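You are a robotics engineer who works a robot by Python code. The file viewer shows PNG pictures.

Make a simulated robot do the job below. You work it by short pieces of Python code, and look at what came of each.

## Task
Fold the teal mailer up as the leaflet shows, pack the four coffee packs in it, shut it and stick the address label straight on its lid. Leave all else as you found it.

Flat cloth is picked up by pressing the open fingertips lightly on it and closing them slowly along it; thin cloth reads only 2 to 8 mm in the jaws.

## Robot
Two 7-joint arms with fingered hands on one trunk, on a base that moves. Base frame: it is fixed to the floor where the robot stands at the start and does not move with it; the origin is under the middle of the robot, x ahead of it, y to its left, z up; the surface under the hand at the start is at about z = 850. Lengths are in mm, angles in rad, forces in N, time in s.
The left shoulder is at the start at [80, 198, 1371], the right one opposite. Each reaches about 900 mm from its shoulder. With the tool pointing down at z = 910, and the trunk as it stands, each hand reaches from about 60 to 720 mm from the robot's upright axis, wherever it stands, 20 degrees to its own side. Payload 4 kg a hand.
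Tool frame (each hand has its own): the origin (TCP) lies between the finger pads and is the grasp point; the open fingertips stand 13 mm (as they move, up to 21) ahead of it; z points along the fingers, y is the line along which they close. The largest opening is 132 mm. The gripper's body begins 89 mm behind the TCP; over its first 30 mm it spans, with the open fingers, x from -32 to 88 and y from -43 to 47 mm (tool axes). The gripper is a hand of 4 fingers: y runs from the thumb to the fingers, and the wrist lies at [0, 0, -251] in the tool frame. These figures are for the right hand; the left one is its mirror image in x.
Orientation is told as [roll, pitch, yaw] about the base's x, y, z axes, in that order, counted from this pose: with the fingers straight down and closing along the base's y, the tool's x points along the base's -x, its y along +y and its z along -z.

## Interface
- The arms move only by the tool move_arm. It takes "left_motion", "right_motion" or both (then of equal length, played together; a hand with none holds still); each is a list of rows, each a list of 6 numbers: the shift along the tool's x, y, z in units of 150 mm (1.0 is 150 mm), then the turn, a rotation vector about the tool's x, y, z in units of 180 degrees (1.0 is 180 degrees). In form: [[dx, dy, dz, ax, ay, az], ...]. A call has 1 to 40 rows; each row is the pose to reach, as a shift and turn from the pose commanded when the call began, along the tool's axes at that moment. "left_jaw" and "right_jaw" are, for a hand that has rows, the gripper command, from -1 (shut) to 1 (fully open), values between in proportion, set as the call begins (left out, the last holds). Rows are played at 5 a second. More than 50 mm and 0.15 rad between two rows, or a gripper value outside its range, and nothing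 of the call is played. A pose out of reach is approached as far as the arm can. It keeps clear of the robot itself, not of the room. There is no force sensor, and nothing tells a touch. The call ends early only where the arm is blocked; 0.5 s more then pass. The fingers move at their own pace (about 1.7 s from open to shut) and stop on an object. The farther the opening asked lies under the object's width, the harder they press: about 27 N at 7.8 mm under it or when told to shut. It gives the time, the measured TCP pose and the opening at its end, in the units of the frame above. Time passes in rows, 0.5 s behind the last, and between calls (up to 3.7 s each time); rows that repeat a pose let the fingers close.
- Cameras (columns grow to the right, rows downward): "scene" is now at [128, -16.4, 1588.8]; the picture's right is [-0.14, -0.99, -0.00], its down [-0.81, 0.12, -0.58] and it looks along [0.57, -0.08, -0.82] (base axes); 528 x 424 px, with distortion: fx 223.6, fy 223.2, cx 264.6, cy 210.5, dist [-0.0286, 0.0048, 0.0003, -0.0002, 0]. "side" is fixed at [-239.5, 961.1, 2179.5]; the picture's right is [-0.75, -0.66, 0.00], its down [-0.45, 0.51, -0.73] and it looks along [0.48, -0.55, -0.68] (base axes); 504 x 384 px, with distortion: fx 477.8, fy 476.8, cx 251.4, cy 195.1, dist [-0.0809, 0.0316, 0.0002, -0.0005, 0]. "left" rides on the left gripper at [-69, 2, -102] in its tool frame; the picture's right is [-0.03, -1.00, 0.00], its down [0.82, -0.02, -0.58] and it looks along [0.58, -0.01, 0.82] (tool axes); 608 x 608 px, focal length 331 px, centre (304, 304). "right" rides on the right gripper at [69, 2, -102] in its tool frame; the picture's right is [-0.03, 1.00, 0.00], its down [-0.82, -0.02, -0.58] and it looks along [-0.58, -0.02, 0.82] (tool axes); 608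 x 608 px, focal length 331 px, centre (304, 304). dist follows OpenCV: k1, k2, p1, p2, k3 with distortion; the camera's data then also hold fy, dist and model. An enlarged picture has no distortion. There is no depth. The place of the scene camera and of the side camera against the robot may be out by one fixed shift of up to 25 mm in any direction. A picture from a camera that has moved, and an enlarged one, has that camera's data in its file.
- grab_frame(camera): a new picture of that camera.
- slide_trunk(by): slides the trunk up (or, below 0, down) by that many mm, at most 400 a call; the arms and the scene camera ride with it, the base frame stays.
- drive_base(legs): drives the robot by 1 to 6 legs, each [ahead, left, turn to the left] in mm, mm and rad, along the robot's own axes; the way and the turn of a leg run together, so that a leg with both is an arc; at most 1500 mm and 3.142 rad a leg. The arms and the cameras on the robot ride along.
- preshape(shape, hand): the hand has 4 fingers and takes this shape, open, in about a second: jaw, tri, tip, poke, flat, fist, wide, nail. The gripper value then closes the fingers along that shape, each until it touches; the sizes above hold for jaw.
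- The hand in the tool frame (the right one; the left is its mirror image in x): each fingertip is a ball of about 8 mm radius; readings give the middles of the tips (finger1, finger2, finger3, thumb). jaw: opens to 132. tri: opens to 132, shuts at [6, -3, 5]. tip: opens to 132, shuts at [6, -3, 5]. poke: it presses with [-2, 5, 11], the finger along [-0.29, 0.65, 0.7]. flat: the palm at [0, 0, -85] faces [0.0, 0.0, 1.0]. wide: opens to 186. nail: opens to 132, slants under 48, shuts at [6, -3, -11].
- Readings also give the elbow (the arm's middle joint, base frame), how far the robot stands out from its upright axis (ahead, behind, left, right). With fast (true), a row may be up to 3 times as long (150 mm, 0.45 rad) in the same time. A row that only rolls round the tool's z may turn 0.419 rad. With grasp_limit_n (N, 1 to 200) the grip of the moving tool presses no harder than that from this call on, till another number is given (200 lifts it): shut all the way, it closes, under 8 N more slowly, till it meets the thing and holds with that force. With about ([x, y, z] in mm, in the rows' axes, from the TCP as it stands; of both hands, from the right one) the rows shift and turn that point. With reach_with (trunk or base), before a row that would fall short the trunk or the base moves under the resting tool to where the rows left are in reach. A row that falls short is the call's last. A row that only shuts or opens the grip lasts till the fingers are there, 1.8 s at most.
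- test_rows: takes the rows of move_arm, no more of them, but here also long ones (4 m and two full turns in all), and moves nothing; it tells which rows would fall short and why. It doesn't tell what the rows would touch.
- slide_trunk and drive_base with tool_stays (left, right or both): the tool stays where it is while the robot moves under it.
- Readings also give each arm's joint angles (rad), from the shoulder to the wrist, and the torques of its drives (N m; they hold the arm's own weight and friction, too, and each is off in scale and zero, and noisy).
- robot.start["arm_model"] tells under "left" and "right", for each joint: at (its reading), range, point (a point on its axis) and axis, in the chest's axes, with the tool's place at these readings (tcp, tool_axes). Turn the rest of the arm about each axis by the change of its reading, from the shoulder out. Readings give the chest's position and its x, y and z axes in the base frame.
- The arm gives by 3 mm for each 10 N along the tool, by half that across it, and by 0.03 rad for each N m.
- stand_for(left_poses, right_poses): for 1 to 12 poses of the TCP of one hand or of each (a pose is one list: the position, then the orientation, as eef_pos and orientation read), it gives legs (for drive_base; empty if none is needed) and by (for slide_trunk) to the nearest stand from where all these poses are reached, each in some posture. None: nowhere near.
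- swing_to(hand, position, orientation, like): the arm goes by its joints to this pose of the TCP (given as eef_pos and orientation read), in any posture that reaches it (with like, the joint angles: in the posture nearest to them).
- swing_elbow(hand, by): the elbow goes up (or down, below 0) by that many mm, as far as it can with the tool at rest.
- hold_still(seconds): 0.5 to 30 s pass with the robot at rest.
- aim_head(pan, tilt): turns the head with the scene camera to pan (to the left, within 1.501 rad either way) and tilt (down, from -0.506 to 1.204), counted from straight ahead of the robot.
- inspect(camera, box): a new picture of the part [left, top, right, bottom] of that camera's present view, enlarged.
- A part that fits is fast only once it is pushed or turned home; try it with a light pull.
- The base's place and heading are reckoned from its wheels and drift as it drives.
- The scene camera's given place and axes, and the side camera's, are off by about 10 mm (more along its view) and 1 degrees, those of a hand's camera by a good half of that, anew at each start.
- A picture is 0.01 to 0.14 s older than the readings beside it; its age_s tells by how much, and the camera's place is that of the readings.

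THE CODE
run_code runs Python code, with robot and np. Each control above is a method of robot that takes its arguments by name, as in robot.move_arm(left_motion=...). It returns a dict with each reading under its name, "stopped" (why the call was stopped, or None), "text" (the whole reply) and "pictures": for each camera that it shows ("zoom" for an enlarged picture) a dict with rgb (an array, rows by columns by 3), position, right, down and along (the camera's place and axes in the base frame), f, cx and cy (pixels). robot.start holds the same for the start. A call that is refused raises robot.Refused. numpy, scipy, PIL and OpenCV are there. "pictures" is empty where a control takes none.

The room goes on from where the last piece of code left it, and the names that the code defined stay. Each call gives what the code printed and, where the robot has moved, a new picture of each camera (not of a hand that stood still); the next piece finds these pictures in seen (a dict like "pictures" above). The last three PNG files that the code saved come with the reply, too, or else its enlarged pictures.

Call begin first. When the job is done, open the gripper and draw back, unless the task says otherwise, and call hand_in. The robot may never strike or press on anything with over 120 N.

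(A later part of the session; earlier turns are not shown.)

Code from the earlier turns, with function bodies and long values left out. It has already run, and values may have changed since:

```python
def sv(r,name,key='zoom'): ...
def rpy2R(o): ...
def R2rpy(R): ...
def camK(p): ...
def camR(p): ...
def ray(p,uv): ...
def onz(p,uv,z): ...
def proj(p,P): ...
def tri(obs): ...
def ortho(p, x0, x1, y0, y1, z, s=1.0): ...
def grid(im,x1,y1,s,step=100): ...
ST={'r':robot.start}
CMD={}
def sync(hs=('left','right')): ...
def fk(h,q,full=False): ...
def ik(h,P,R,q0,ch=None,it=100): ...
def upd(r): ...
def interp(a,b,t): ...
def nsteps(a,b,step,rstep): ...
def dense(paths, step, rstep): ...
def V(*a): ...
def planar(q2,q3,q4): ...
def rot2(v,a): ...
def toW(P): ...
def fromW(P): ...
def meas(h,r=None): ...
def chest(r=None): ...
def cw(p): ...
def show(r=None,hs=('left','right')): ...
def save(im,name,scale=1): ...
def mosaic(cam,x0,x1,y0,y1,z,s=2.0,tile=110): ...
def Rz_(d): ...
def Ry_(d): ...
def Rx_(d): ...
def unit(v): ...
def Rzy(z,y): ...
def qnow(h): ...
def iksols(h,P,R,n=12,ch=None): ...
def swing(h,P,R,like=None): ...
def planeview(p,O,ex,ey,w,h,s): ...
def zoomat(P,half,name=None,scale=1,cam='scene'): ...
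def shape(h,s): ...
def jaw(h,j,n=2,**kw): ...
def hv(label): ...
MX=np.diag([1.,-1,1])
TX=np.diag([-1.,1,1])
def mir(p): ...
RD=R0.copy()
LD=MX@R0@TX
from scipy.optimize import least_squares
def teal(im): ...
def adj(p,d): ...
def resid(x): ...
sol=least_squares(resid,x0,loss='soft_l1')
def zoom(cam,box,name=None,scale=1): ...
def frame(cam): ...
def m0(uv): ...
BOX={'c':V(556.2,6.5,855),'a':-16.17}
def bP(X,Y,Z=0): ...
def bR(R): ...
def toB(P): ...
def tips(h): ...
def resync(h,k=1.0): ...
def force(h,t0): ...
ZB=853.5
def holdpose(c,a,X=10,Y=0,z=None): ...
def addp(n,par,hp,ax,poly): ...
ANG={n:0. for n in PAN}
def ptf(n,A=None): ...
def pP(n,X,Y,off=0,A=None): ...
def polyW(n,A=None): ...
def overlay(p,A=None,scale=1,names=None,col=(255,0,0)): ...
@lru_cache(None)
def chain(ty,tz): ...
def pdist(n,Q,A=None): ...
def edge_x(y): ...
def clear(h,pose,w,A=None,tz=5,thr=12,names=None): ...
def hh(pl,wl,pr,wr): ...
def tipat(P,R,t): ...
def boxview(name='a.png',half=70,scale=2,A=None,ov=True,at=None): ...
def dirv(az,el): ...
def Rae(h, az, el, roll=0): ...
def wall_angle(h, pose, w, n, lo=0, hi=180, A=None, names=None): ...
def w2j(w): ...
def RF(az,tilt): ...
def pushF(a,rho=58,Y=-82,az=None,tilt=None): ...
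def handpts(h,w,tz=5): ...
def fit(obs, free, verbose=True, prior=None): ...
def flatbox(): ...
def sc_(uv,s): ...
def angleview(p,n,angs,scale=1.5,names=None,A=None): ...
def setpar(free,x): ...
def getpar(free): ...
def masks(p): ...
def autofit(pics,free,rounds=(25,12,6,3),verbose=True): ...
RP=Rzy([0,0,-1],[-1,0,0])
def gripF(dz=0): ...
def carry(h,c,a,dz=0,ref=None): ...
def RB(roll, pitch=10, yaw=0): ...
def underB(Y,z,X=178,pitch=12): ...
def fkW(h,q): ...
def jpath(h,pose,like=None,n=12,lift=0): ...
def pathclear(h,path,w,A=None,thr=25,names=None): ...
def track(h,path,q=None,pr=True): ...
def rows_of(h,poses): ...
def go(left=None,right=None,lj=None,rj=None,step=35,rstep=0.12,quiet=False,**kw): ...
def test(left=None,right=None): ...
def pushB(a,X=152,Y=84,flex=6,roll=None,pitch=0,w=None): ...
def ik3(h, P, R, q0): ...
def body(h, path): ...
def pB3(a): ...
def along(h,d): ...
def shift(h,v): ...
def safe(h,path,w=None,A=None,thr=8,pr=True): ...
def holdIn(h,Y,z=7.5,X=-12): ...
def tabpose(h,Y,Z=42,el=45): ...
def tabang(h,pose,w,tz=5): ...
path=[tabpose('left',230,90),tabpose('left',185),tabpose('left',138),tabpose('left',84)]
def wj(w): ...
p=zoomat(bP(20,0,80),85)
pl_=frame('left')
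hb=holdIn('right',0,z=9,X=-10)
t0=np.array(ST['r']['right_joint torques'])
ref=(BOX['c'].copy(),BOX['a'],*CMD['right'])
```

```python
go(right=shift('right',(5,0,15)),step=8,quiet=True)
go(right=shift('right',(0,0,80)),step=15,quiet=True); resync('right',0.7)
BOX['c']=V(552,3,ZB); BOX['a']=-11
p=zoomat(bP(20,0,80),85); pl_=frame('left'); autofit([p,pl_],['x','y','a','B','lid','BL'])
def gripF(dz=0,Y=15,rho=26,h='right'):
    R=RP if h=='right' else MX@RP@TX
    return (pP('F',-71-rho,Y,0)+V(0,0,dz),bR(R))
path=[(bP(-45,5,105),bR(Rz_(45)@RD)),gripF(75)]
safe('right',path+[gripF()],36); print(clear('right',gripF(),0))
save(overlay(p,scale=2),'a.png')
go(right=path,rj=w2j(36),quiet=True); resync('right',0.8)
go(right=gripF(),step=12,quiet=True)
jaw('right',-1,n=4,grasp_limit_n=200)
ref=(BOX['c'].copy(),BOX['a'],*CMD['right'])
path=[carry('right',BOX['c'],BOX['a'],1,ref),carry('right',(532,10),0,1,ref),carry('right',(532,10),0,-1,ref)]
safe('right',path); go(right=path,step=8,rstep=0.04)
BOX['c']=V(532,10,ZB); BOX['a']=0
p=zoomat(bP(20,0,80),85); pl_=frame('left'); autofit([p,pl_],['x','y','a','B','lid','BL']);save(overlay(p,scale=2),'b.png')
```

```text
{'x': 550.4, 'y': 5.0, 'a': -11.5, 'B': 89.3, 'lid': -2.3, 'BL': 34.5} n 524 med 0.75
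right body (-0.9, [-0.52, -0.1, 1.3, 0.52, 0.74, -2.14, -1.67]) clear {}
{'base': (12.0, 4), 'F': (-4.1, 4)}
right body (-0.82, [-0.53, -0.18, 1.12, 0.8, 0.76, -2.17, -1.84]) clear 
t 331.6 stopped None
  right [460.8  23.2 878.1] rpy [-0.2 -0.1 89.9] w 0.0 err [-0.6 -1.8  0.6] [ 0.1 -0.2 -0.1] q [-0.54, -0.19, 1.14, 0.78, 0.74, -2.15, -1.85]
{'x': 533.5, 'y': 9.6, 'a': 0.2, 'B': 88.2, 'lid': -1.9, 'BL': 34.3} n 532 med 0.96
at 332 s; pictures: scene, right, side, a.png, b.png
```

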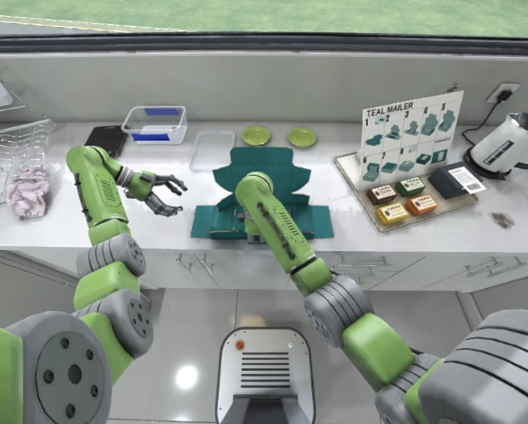

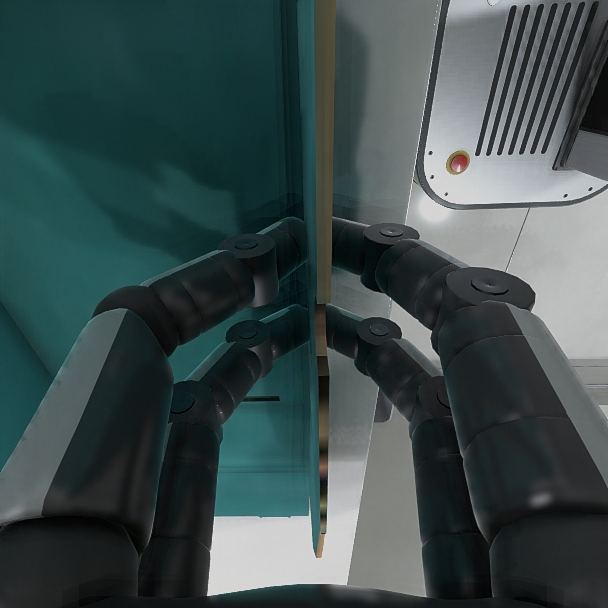

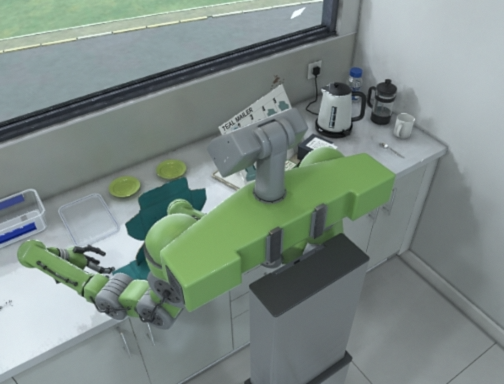

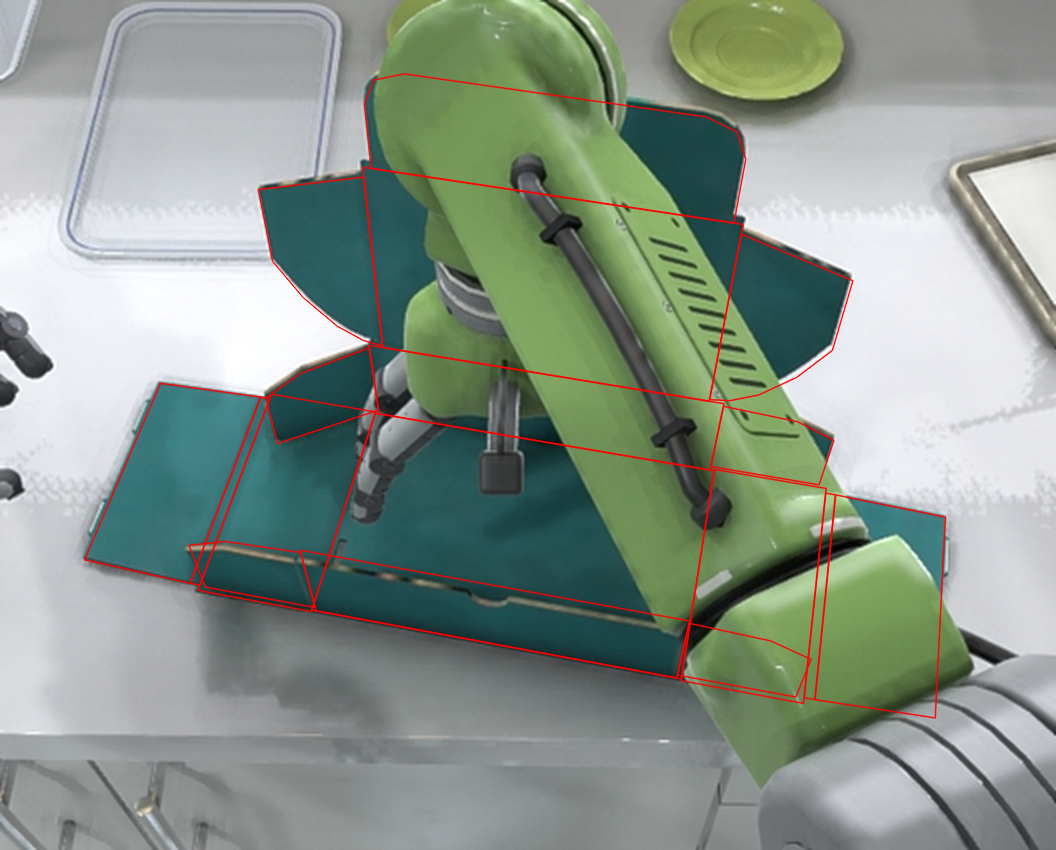

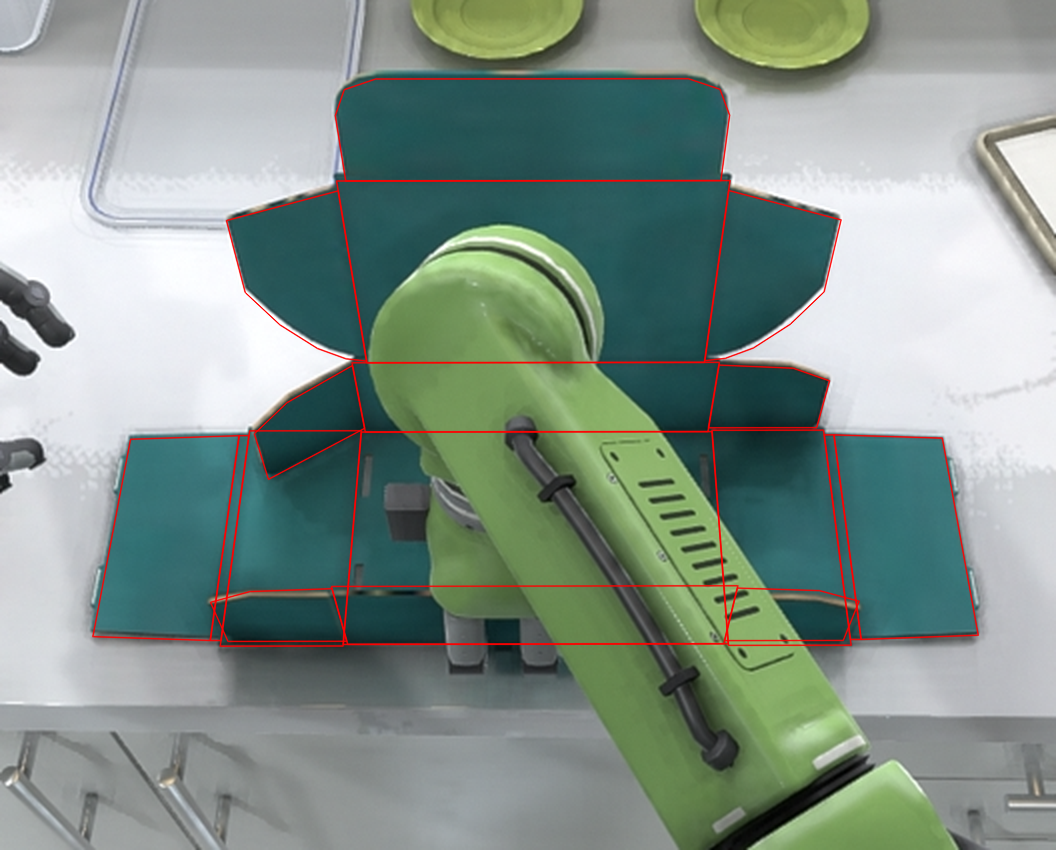

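```python
ANG['F']=89
jaw('left',wj(178),n=3)
path=[tabpose('left',200,55),tabpose('left',146)]
safe('left',path); print([hh(tabpose('left',Y),46,CMD['right'],0) for Y in (100,88)])
go(left=path[0],step=20,quiet=True); resync('left',0.8); go(left=path[1],step=10,quiet=True)
jaw('left',wj(135),n=3); jaw('left',wj(105),n=2)
ANG.update(FL=30,BL=35)
save(overlay(zoomat(bP(0,80,40),50),scale=2),'a.png')
```

```text
left body (-0.77, [0.32, 0.23, 0.39, 1.07, 1.68, -2.4, -2.39]) clear 
[49.3, 37.5]
at 343 s; pictures: scene, left, side, a.png
```

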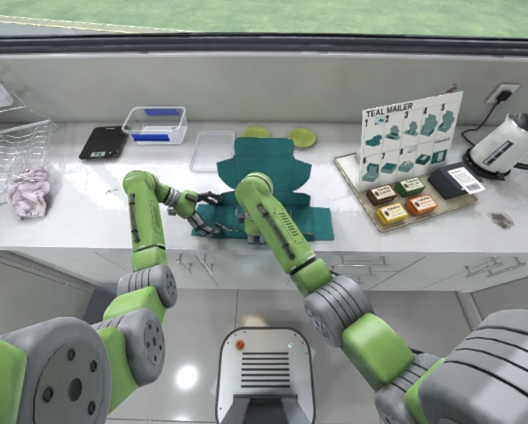

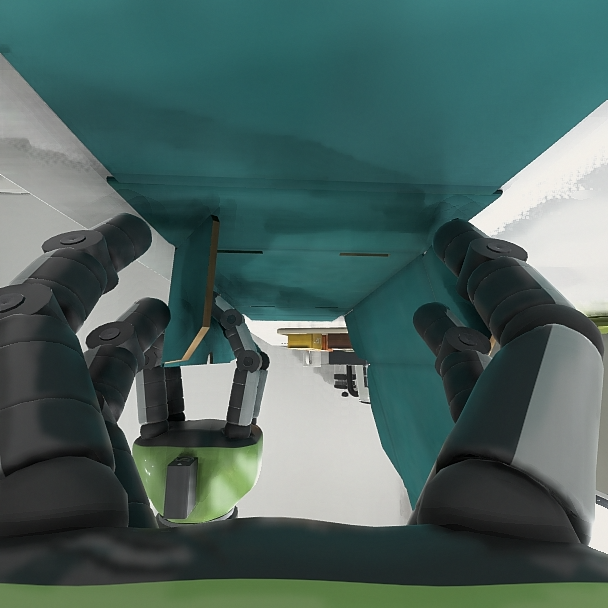

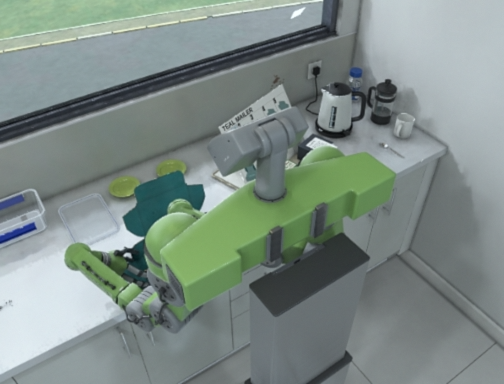

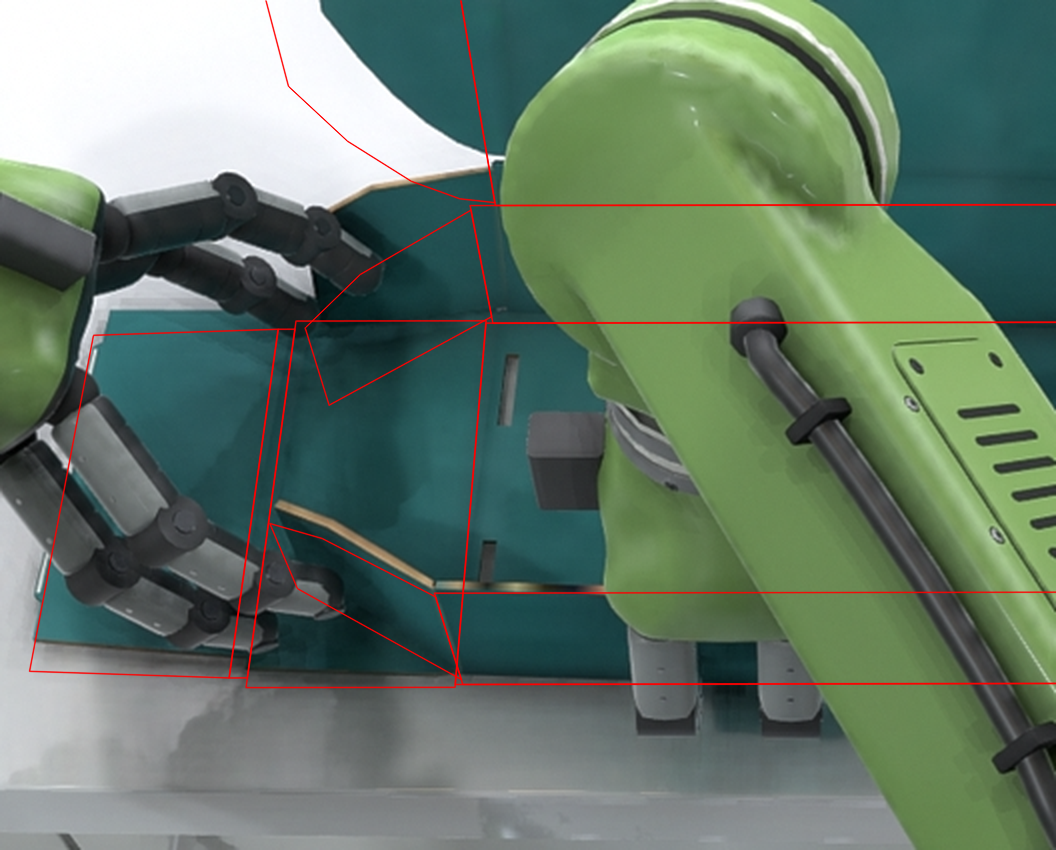

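```python
show(); print(ST['r']['left_shape'],ST['r']['left_fingertips'],toB(tips('left')))
go(left=tabpose('left',215,60),step=10,quiet=True)
print(ST['r']['left_grip_width'])
save(overlay(zoomat(bP(0,80,40),50),scale=2),'a.png')
```

```text
t 342.5 stopped None
  left [531.8 171.6 889. ] rpy [-0.  44.9 90. ] w 107.7 err [-1.1 -0.2  2.7] [ 0.1  0.  -0.2] q [0.33, 0.24, 0.32, 1.13, 1.71, -2.42, -2.37]
  right [460.9  23.  878.1] rpy [-0.1  0.  89.8] w 0.0 err [-0.6 -2.   0.6] [-0.  -0.1 -0.2] q [-0.54, -0.19, 1.14, 0.78, 0.74, -2.14, -1.86]
wide [[-18.1, 59.9, 6.0], [17.5, 61.0, 5.1], [18.2, -60.5, 6.1], [-18.8, -59.8, 5.3]] [[-61.  170.8  18.5]
 [-62.2 146.3  44.2]
 [ 59.3 144.7  44. ]
 [ 58.7 171.5  18.5]]
107.7
at 344 s; pictures: scene, left, side, a.png
```

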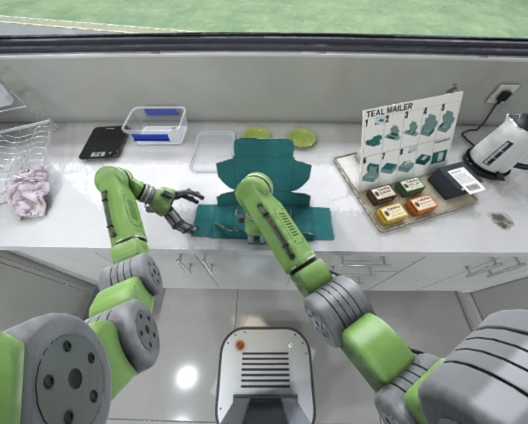

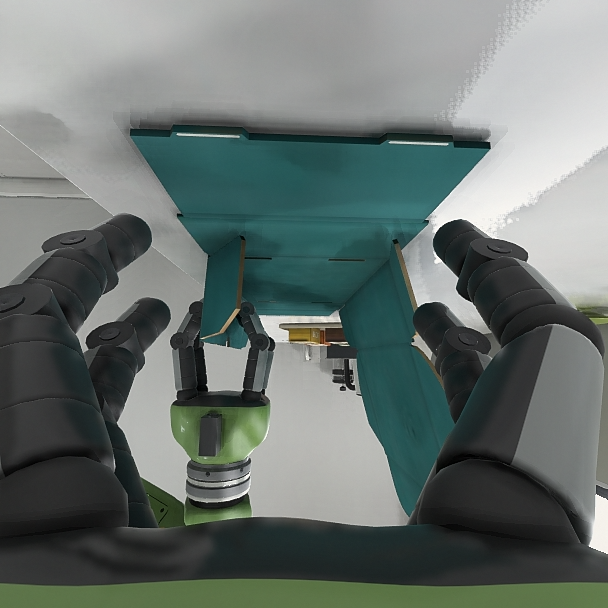

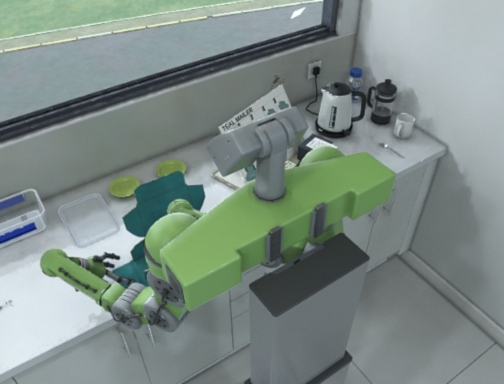

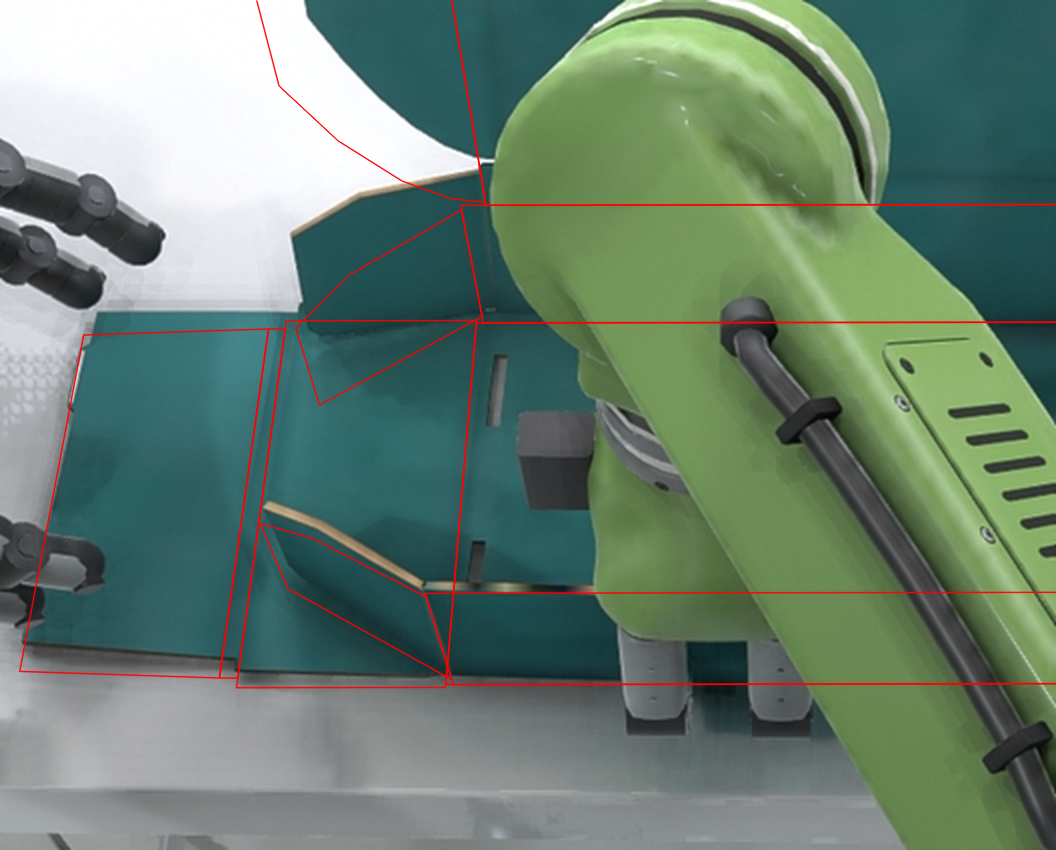

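```python
ANG.update(FL=36,BL=20,B=78,lid=0)
p=zoomat(bP(20,0,80),85); pl_=frame('left'); autofit([p,pl_],['x','y','a','B','lid','BL'])
save(overlay(p,scale=2),'a.png'); save(overlay(pl_,scale=1.5),'b.png')
```

```text
{'x': 533.9, 'y': 7.7, 'a': -1.9, 'B': 77.9, 'lid': -2.4, 'BL': 18.2} n 505 med 0.84
at 344 s; pictures: a.png, b.png
```

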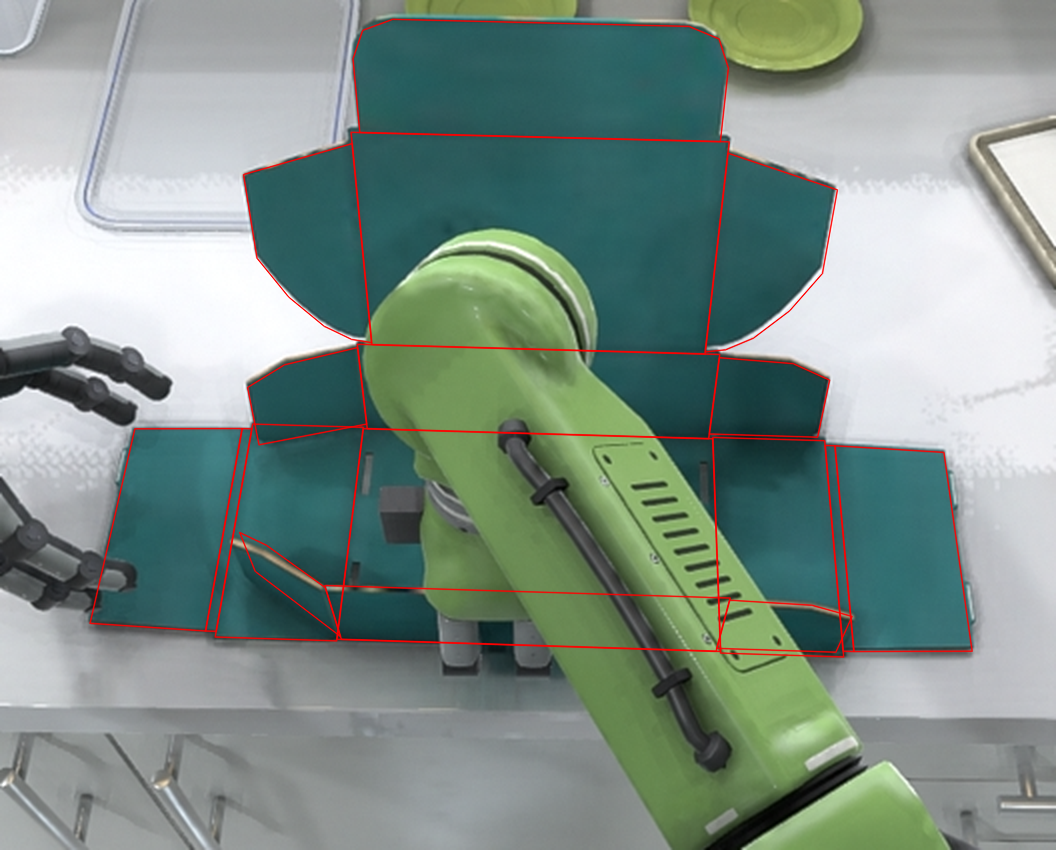

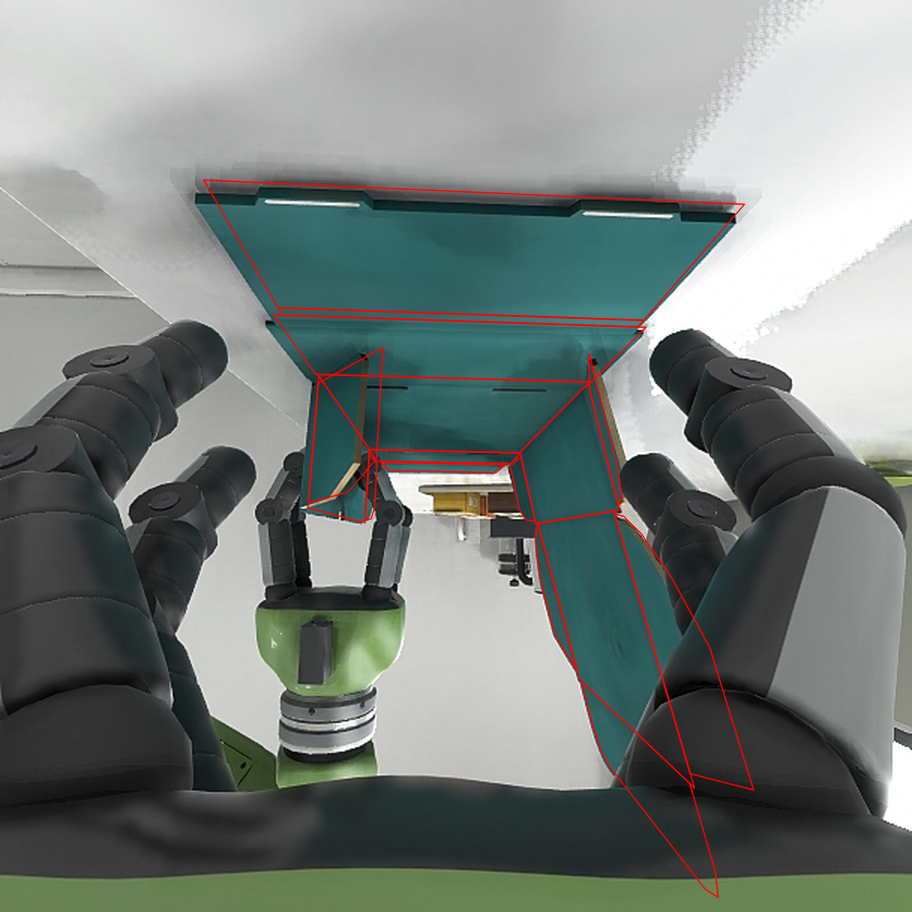

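```python
x0_=sol.x.copy()
def resid2(x): return np.r_[resid(x),(x[18]-852.8)*5]
s2=least_squares(resid2,x0_,loss='soft_l1'); x=s2.x; print(x[:6],x[6:12],x[12:18],x[18],np.sqrt((s2.fun**2).mean()))
DC={'right':x[:6],'left':x[6:12],'scene':x[12:18]}
ANG['FL']=31
p=zoomat(bP(20,0,80),85); pl_=frame('left'); autofit([p,pl_],['x','y','a','B','lid','BL'])
def SG(h): return 1 if h=='left' else -1
def Rside(h,el,yaw=0):
    # hand from its own side, pointing inward and down by el; camera toward the robot
    s=SG(h); return bR(Rz_(-s*yaw)@Rx_(-s*(90-el))@(LD if h=='left' else RD))
def tipX(h,back): return (SG(h)*(18 if back else -18),0,5)
def tabarc(h,which,th,rho=52,el=35,Z=40):
    s=SG(h); n=which+('L' if s>0 else 'R'); sx=-1 if which=='F' else 1
    P=pP(n,sx*(71+Z),s*(105+rho),-11,{n:th}); P[2]=ZB+Z+2
    return tipat(P,Rside(h,el),tipX(h,which=='F'))
def tabmid(h,X,Y,el=35,Z=42): return tipat(bP(X,SG(h)*Y,Z),Rside(h,el),(0,0,5))
def tabang(h,n,pose):
    H=handpts(h,0); Q=pose[0]+H[:,:3]@pose[1].T
    for a in np.arange(175,-40,-1.):
        d=pdist(n,Q,{n:a})-H[:,3]-1
        if d.min()<0: return float(a),int(H[d.argmin(),2])
oth=['base','SL','IL','DL','lid','F','B']
pf=[tabarc('left','F',t) for t in (15,30,45,60,75)]+[tabmid('left',-20,124),tabmid('left',-5,120),tabmid('left',-5,100),tabmid('left',-5,88),tabmid('left',-5,84)]
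for q in pf: print(toB(q[0]),tabang('left','FL',q),clear('left',q,0,names=oth+['BL'],thr=10),hh(q,0,CMD['right'],0))
pb=[tabarc('left','B',t) for t in (5,20,35,50,65,78)]+[tabmid('left',26,126),tabmid('left',12,122),tabmid('left',12,100),tabmid('left',12,88),tabmid('left',12,84)]
for q in pb: print(toB(q[0]),tabang('left','BL',q),tabang('left','FL',q),clear('left',q,0,names=oth,thr=10))
```

```text
[-0.7  2.   2.8 -1.6  3.2 -4.7] [ 6.4  5.1 -4.2  1.6  5.2 -3.3] [-2.6 -2.1  6.4  7.6 -1.  -2. ] 852.8352213781104 0.5768802362829715
{'x': 532.7, 'y': 7.7, 'a': -1.7, 'B': 77.0, 'lid': -1.5, 'BL': 17.6} n 543 med 0.85
[-86.9 162.2  44.9] (14.0, -1) {} 101.2
[-73.2 159.6  44.9] (30.0, -1) {} 99.3
[-60.7 153.6  44.9] (45.0, -1) {} 92.0
[-50.2 144.6  44.9] (61.0, -1) {} 82.8
[-42.3 133.2  44.9] (76.0, -1) {} 71.9
[-20.  128.1  44.9] (82.0, 1) {} 66.2
[ -5.  124.1  44.9] (86.0, -1) {} 63.0
[ -5.  104.1  44.9] (109.0, -1) {} 43.3
[-5.  92.1 44.9] (122.0, -1) {} 31.5
[-5.  88.1 44.9] (125.0, -1) {} 27.6
[104.3 161.9  44.9] (9.0, -4) None {}
[ 90.8 161.7  44.9] (24.0, -4) None {}
[ 77.7 158.   44.9] (39.0, -7) None {}
[ 66.1 150.9  44.9] (54.0, -7) None {'DL': (8.8, -28)}
[ 56.6 141.   44.9] (68.0, -7) None {'DL': (9.9, -28)}
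[ 50.7 130.7  44.9] (80.0, -7) None {}
[ 26.  130.1  44.9] (79.0, -7) None {}
[ 12.  126.1  44.9] (85.0, -7) (85.0, 1) {}
[ 12.  104.1  44.9] (108.0, 4) (104.0, 1) {}
[12.  92.1 44.9] (120.0, 4) (114.0, 1) {}
[12.  88.1 44.9] (124.0, 4) (116.0, 1) {}
at 344 s; pictures: 458_zoom.png
```

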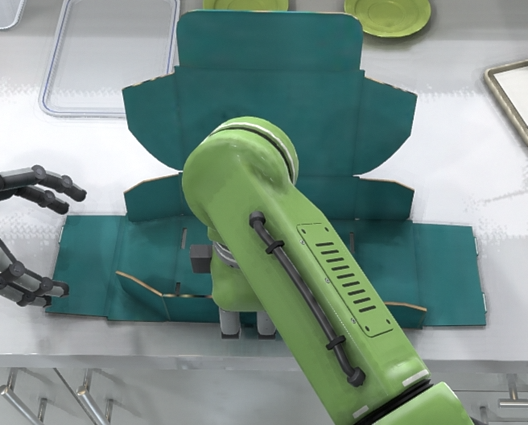

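```python
go(left=tabpose('left',250,105),step=25,quiet=True)
shape('left','jaw'); jaw('left',-0.97,n=3); print(ST['r']['left_grip_width'])
pre=(pf[0][0]+V(0,60,30),pf[0][1])
path=[(bP(-20,250,100),Rside('left',40)),pre]
safe('left',path+pf,0)
go(left=path,quiet=True); resync('left',0.8)
go(left=pf[0],step=12,quiet=True)
go(left=pf[1:],step=6); show(hs=['right'])
ANG['FL']=125
save(overlay(zoomat(bP(0,80,40),50),scale=2),'a.png')
go(left=[tabmid('left',-5,125),tabmid('left',10,200,Z=50)],step=12,quiet=True)
save(angleview(zoomat(bP(0,80,40),50),'FL',(70,80,90,100),scale=2),'b.png')
```

```text
0.0
left body (-0.33, [0.45, -0.19, 0.94, 0.81, 1.91, -2.54, -0.87]) clear {'FL': (-10.5, -7)}
t 363.5 stopped None
  left [533.1  93.9 898.8] rpy [ 54.9  -0.1 178.2] w 0.0 err [ 2.7 -1.9  0.4] [ 0.1  0.1 -0. ] q [0.23, 0.08, 0.85, 0.48, 1.62, -2.08, -1.15]
t 363.5 stopped None
  right [460.8  22.8 878.1] rpy [-0.2  0.  89.9] w 0.0 err [-0.6 -2.2  0.6] [-0.  -0.2 -0.1] q [-0.54, -0.13, 0.96, 0.91, 0.74, -2.15, -1.85]
at 366 s; pictures: scene, left, side, a.png, b.png
```

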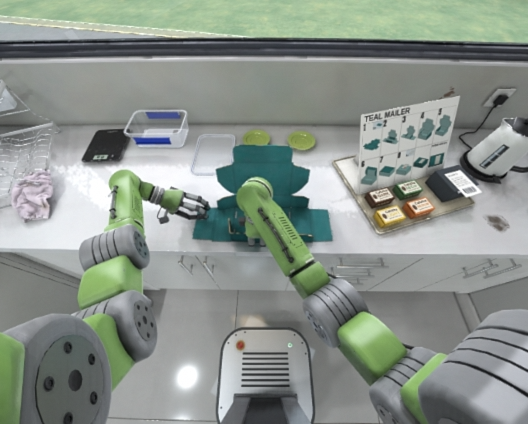

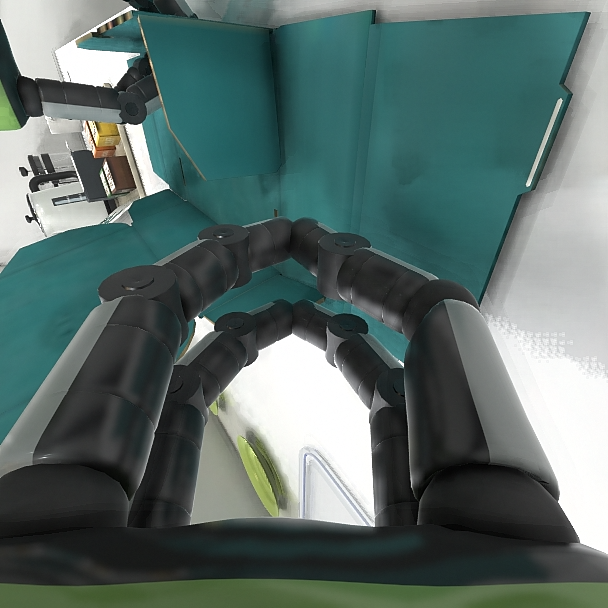

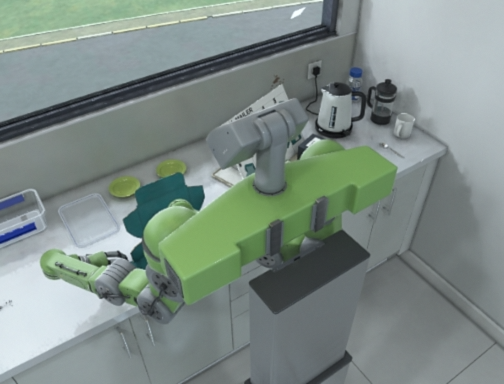

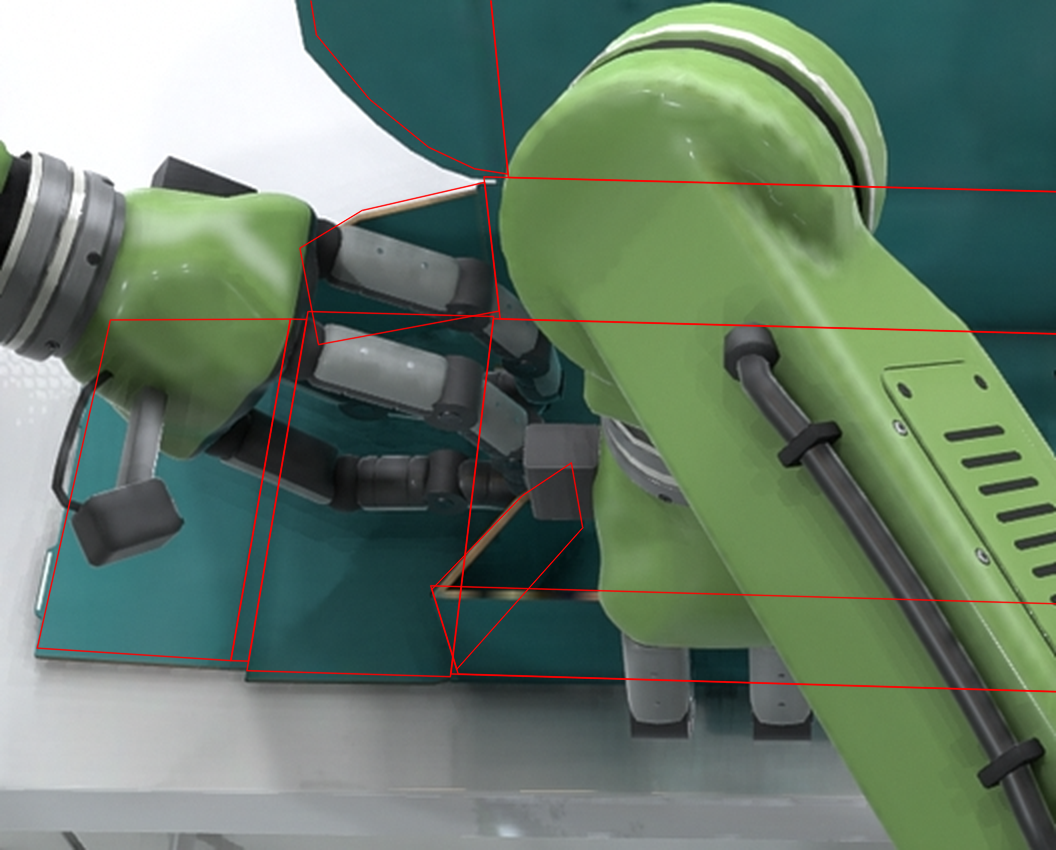

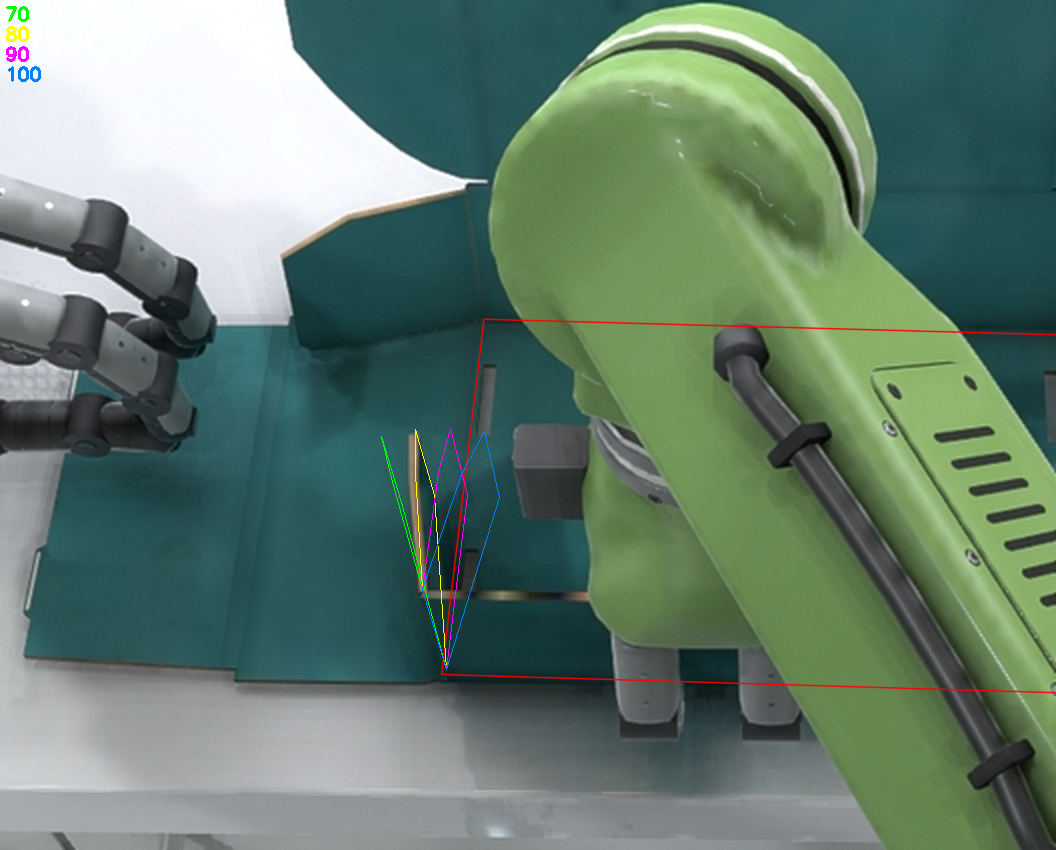

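```python
ANG['FL']=80
p=zoomat(bP(20,0,80),85); autofit([p,frame('left')],['x','y','a','B','lid','BL'])
pb=[tabarc('left','B',t) for t in (2,20,35,50,65,78)]+[tabmid('left',26,126),tabmid('left',8,122),tabmid('left',6,100),tabmid('left',5,88),tabmid('left',5,77)]
for q in pb[-3:]: print(toB(q[0]),tabang('left','BL',q),tabang('left','FL',q),clear('left',q,0,names=oth,thr=10),hh(q,0,CMD['right'],0))
pre=(pb[0][0]+V(0,45,8),pb[0][1])
safe('left',[pre,pb[0]],0); safe('left',[pre]+pb)
go(left=pre,step=20,quiet=True); go(left=pb[0],step=12,quiet=True)
go(left=pb[1:],step=6)
save(overlay(zoomat(bP(0,80,40),50),{'FL':125,'BL':125},scale=2),'a.png')
go(left=[tabmid('left',5,125),tabmid('left',5,220,Z=60)],step=12,quiet=True)
ANG.update(FL=88,BL=88)
save(overlay(zoomat(bP(0,80,40),50),scale=2),'b.png')
```

```text
{'x': 533.2, 'y': 9.5, 'a': -0.8, 'B': 78.1, 'lid': 0.2, 'BL': 27.2} n 463 med 1.04
[  6.  104.1  44.9] (107.0, 4) (106.0, 1) {} 47.2
[ 5.  92.1 44.9] (117.0, 4) (117.0, 1) {} 35.7
[ 5.  81.1 44.9] (126.0, 4) (125.0, 1) {} 25.7
left ['left hand would fall short: row 1, 2 (row 1: the arm is stretched; short by 41.0 mm and 0.0 rad; the last pose is in reach with the trunk moved by -50.0 mm; with reach_with the robot looks for a place from which the rows are in reach)']
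left body (-1.42, [0.4, 0.89, 0.13, 0.15, 1.52, -2.04, -1.47]) clear {}
Traceback (most recent call last):
  File "code70", line 7, in <module>
    safe('left',[pre,pb[0]],0); safe('left',[pre]+pb)
    ~~~~^^^^^^^^^^^^^^^^^^^^^^
  File "code57", line 8, in safe
    assert ok
           ^^
AssertionError
at 366 s; pictures: scene, side, 477_zoom.png
```

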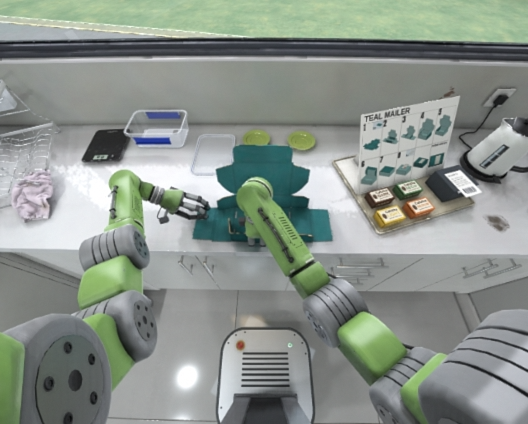

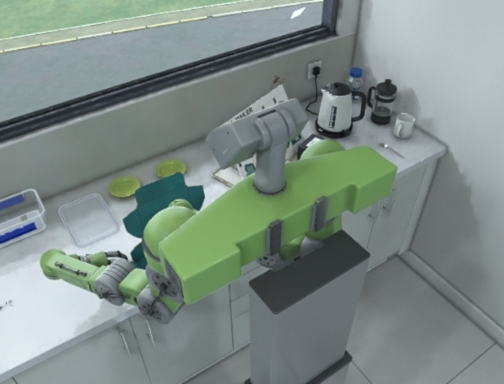

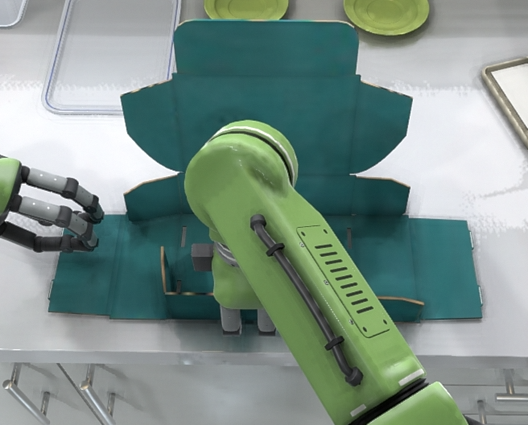

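```python
print(chest()[0]); upd(robot.slide_trunk(by=-55,tool_stays='both')); show(); print(chest()[0])
ANG['BL']=19
pb=[tabarc('left','B',t) for t in (5,20,35,50,65,78)]+pb[6:]
pre=(pb[0][0]+V(-3,35,8),pb[0][1])
safe('left',[pre,pb[0]],0); safe('left',[pre]+pb)
go(left=pre,step=20,quiet=True); go(left=pb[0],step=12,quiet=True)
go(left=pb[1:],step=6)
save(overlay(zoomat(bP(0,80,40),50),{'FL':125,'BL':125},scale=2),'a.png')
go(left=[tabmid('left',5,125),tabmid('left',5,220,Z=60)],step=12,quiet=True)
ANG.update(FL=88,BL=88)
save(overlay(zoomat(bP(0,80,40),50),scale=2),'b.png')
```

```text
[  10.7   -2.3 1368.8]
t 368.5 stopped None
  left [549.7 211.5 907.3] rpy [ 54.8  -0.1 178.2] w 0.0 err [0.8 0.1 0.9] [ 0.2  0.1 -0.1] q [0.44, 0.36, 0.7, 0.35, 1.73, -2.34, -1.12]
  right [461.9  24.6 877.7] rpy [-0.2  0.  89.9] w 0.0 err [ 0.4 -0.4  0.2] [-0.  -0.2 -0.1] q [-0.54, -0.13, 0.96, 0.97, 0.82, -2.26, -1.78]
[   9.5   -2.1 1346.9]
left ['left hand would fall short: row 1, 2 (row 1: the arm is stretched; short by 18.0 mm and 0.0 rad; the last pose is in reach with the trunk moved by -50.0 mm; with reach_with the robot looks for a place from which the rows are in reach)']
left body (-1.26, [0.4, 0.72, 0.45, 0.07, 1.56, -2.09, -1.38]) clear {'BL': (7.8, -7)}
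Traceback (most recent call last):
  File "code71", line 6, in <module>
    safe('left',[pre,pb[0]],0); safe('left',[pre]+pb)
    ~~~~^^^^^^^^^^^^^^^^^^^^^^
  File "code57", line 8, in safe
    assert ok
           ^^
AssertionError
at 369 s; pictures: scene, side
```

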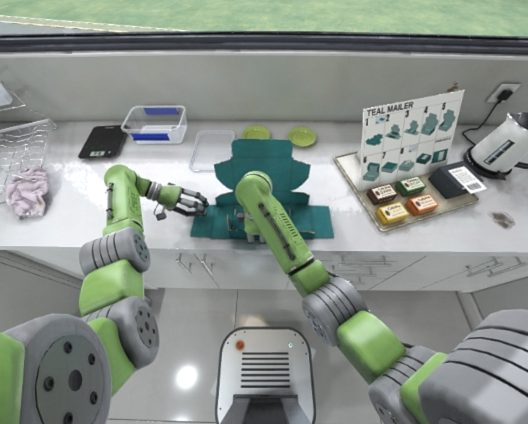

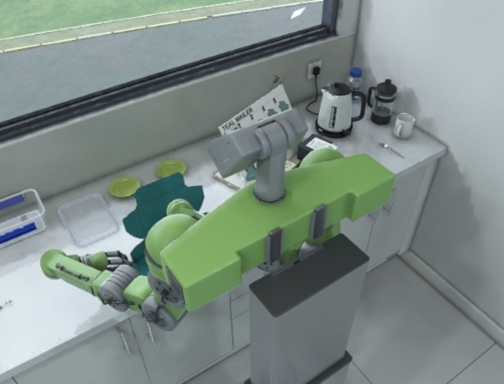

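```python
print(ST['r']['text'][-420:])
upd(robot.drive_base(legs=[[35,0,0]],tool_stays='both')); show(); print(chest()[0])
safe('left',[pre,pb[0]],0); safe('left',[pre]+pb)
go(left=pre,step=20,quiet=True); go(left=pb[0],step=12,quiet=True)
go(left=pb[1:],step=6)
save(overlay(zoomat(bP(0,80,40),50),{'FL':125,'BL':125},scale=2),'a.png')
go(left=[tabmid('left',5,125),tabmid('left',5,220,Z=60)],step=12,quiet=True)
ANG.update(FL=88,BL=88)
save(overlay(zoomat(bP(0,80,40),50),scale=2),'b.png')
```

```text
, 6.33, -0.1, -0.36, -0.05]
right_elbow: [328.4, 222.8, 1093.8]
right hand out of reach, approached as far as the arm can: row 1
trunk travel left (down, up): [-756.0, 84.0]
robot x, y, heading: [177.9, 395.5, -0.257]
stands out: [608.0, 275.0, 472.0, 289.0]
chest position: [179.1, 400.9, 1346.9]
chest axes: [[0.9673, -0.2538, -0.0025], [0.2538, 0.9673, -0.0011], [0.0026, 0.0004, 1.0]]
head pan, tilt: [-0.002, 1.002]
t 370.4 stopped None
  left [549.4 211.  906.7] rpy [ 54.8  -0.1 178.2] w 0.0 err [ 0.4 -0.4  0.3] [ 0.2  0.1 -0.1] q [0.47, 0.15, 0.9, 0.39, 1.78, -2.43, -1.06]
  right [460.1  24.4 878. ] rpy [-0.2  0.  89.9] w 0.0 err [-1.4 -0.6  0.5] [-0.  -0.2 -0.1] q [-0.58, -0.26, 1.03, 1.05, 0.83, -2.29, -1.72]
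[  44.1   -0.8 1345.6]
left body (-0.93, [0.42, 0.4, 0.76, 0.17, 1.65, -2.23, -1.23]) clear {'BL': (7.8, -7)}
left body (-0.46, [0.22, -0.1, 0.89, 0.75, 1.71, -2.19, -0.96]) clear 
t 379.4 stopped None
  left [538.7  90.9 898.9] rpy [ 54.7  -0.2 179. ] w 0.0 err [-0.6  0.4  0.5] [ 0.3  0.2 -0.2] q [0.23, -0.12, 0.98, 0.66, 1.69, -2.17, -1.0]
at 382 s; pictures: scene, left, side, a.png, b.png
```

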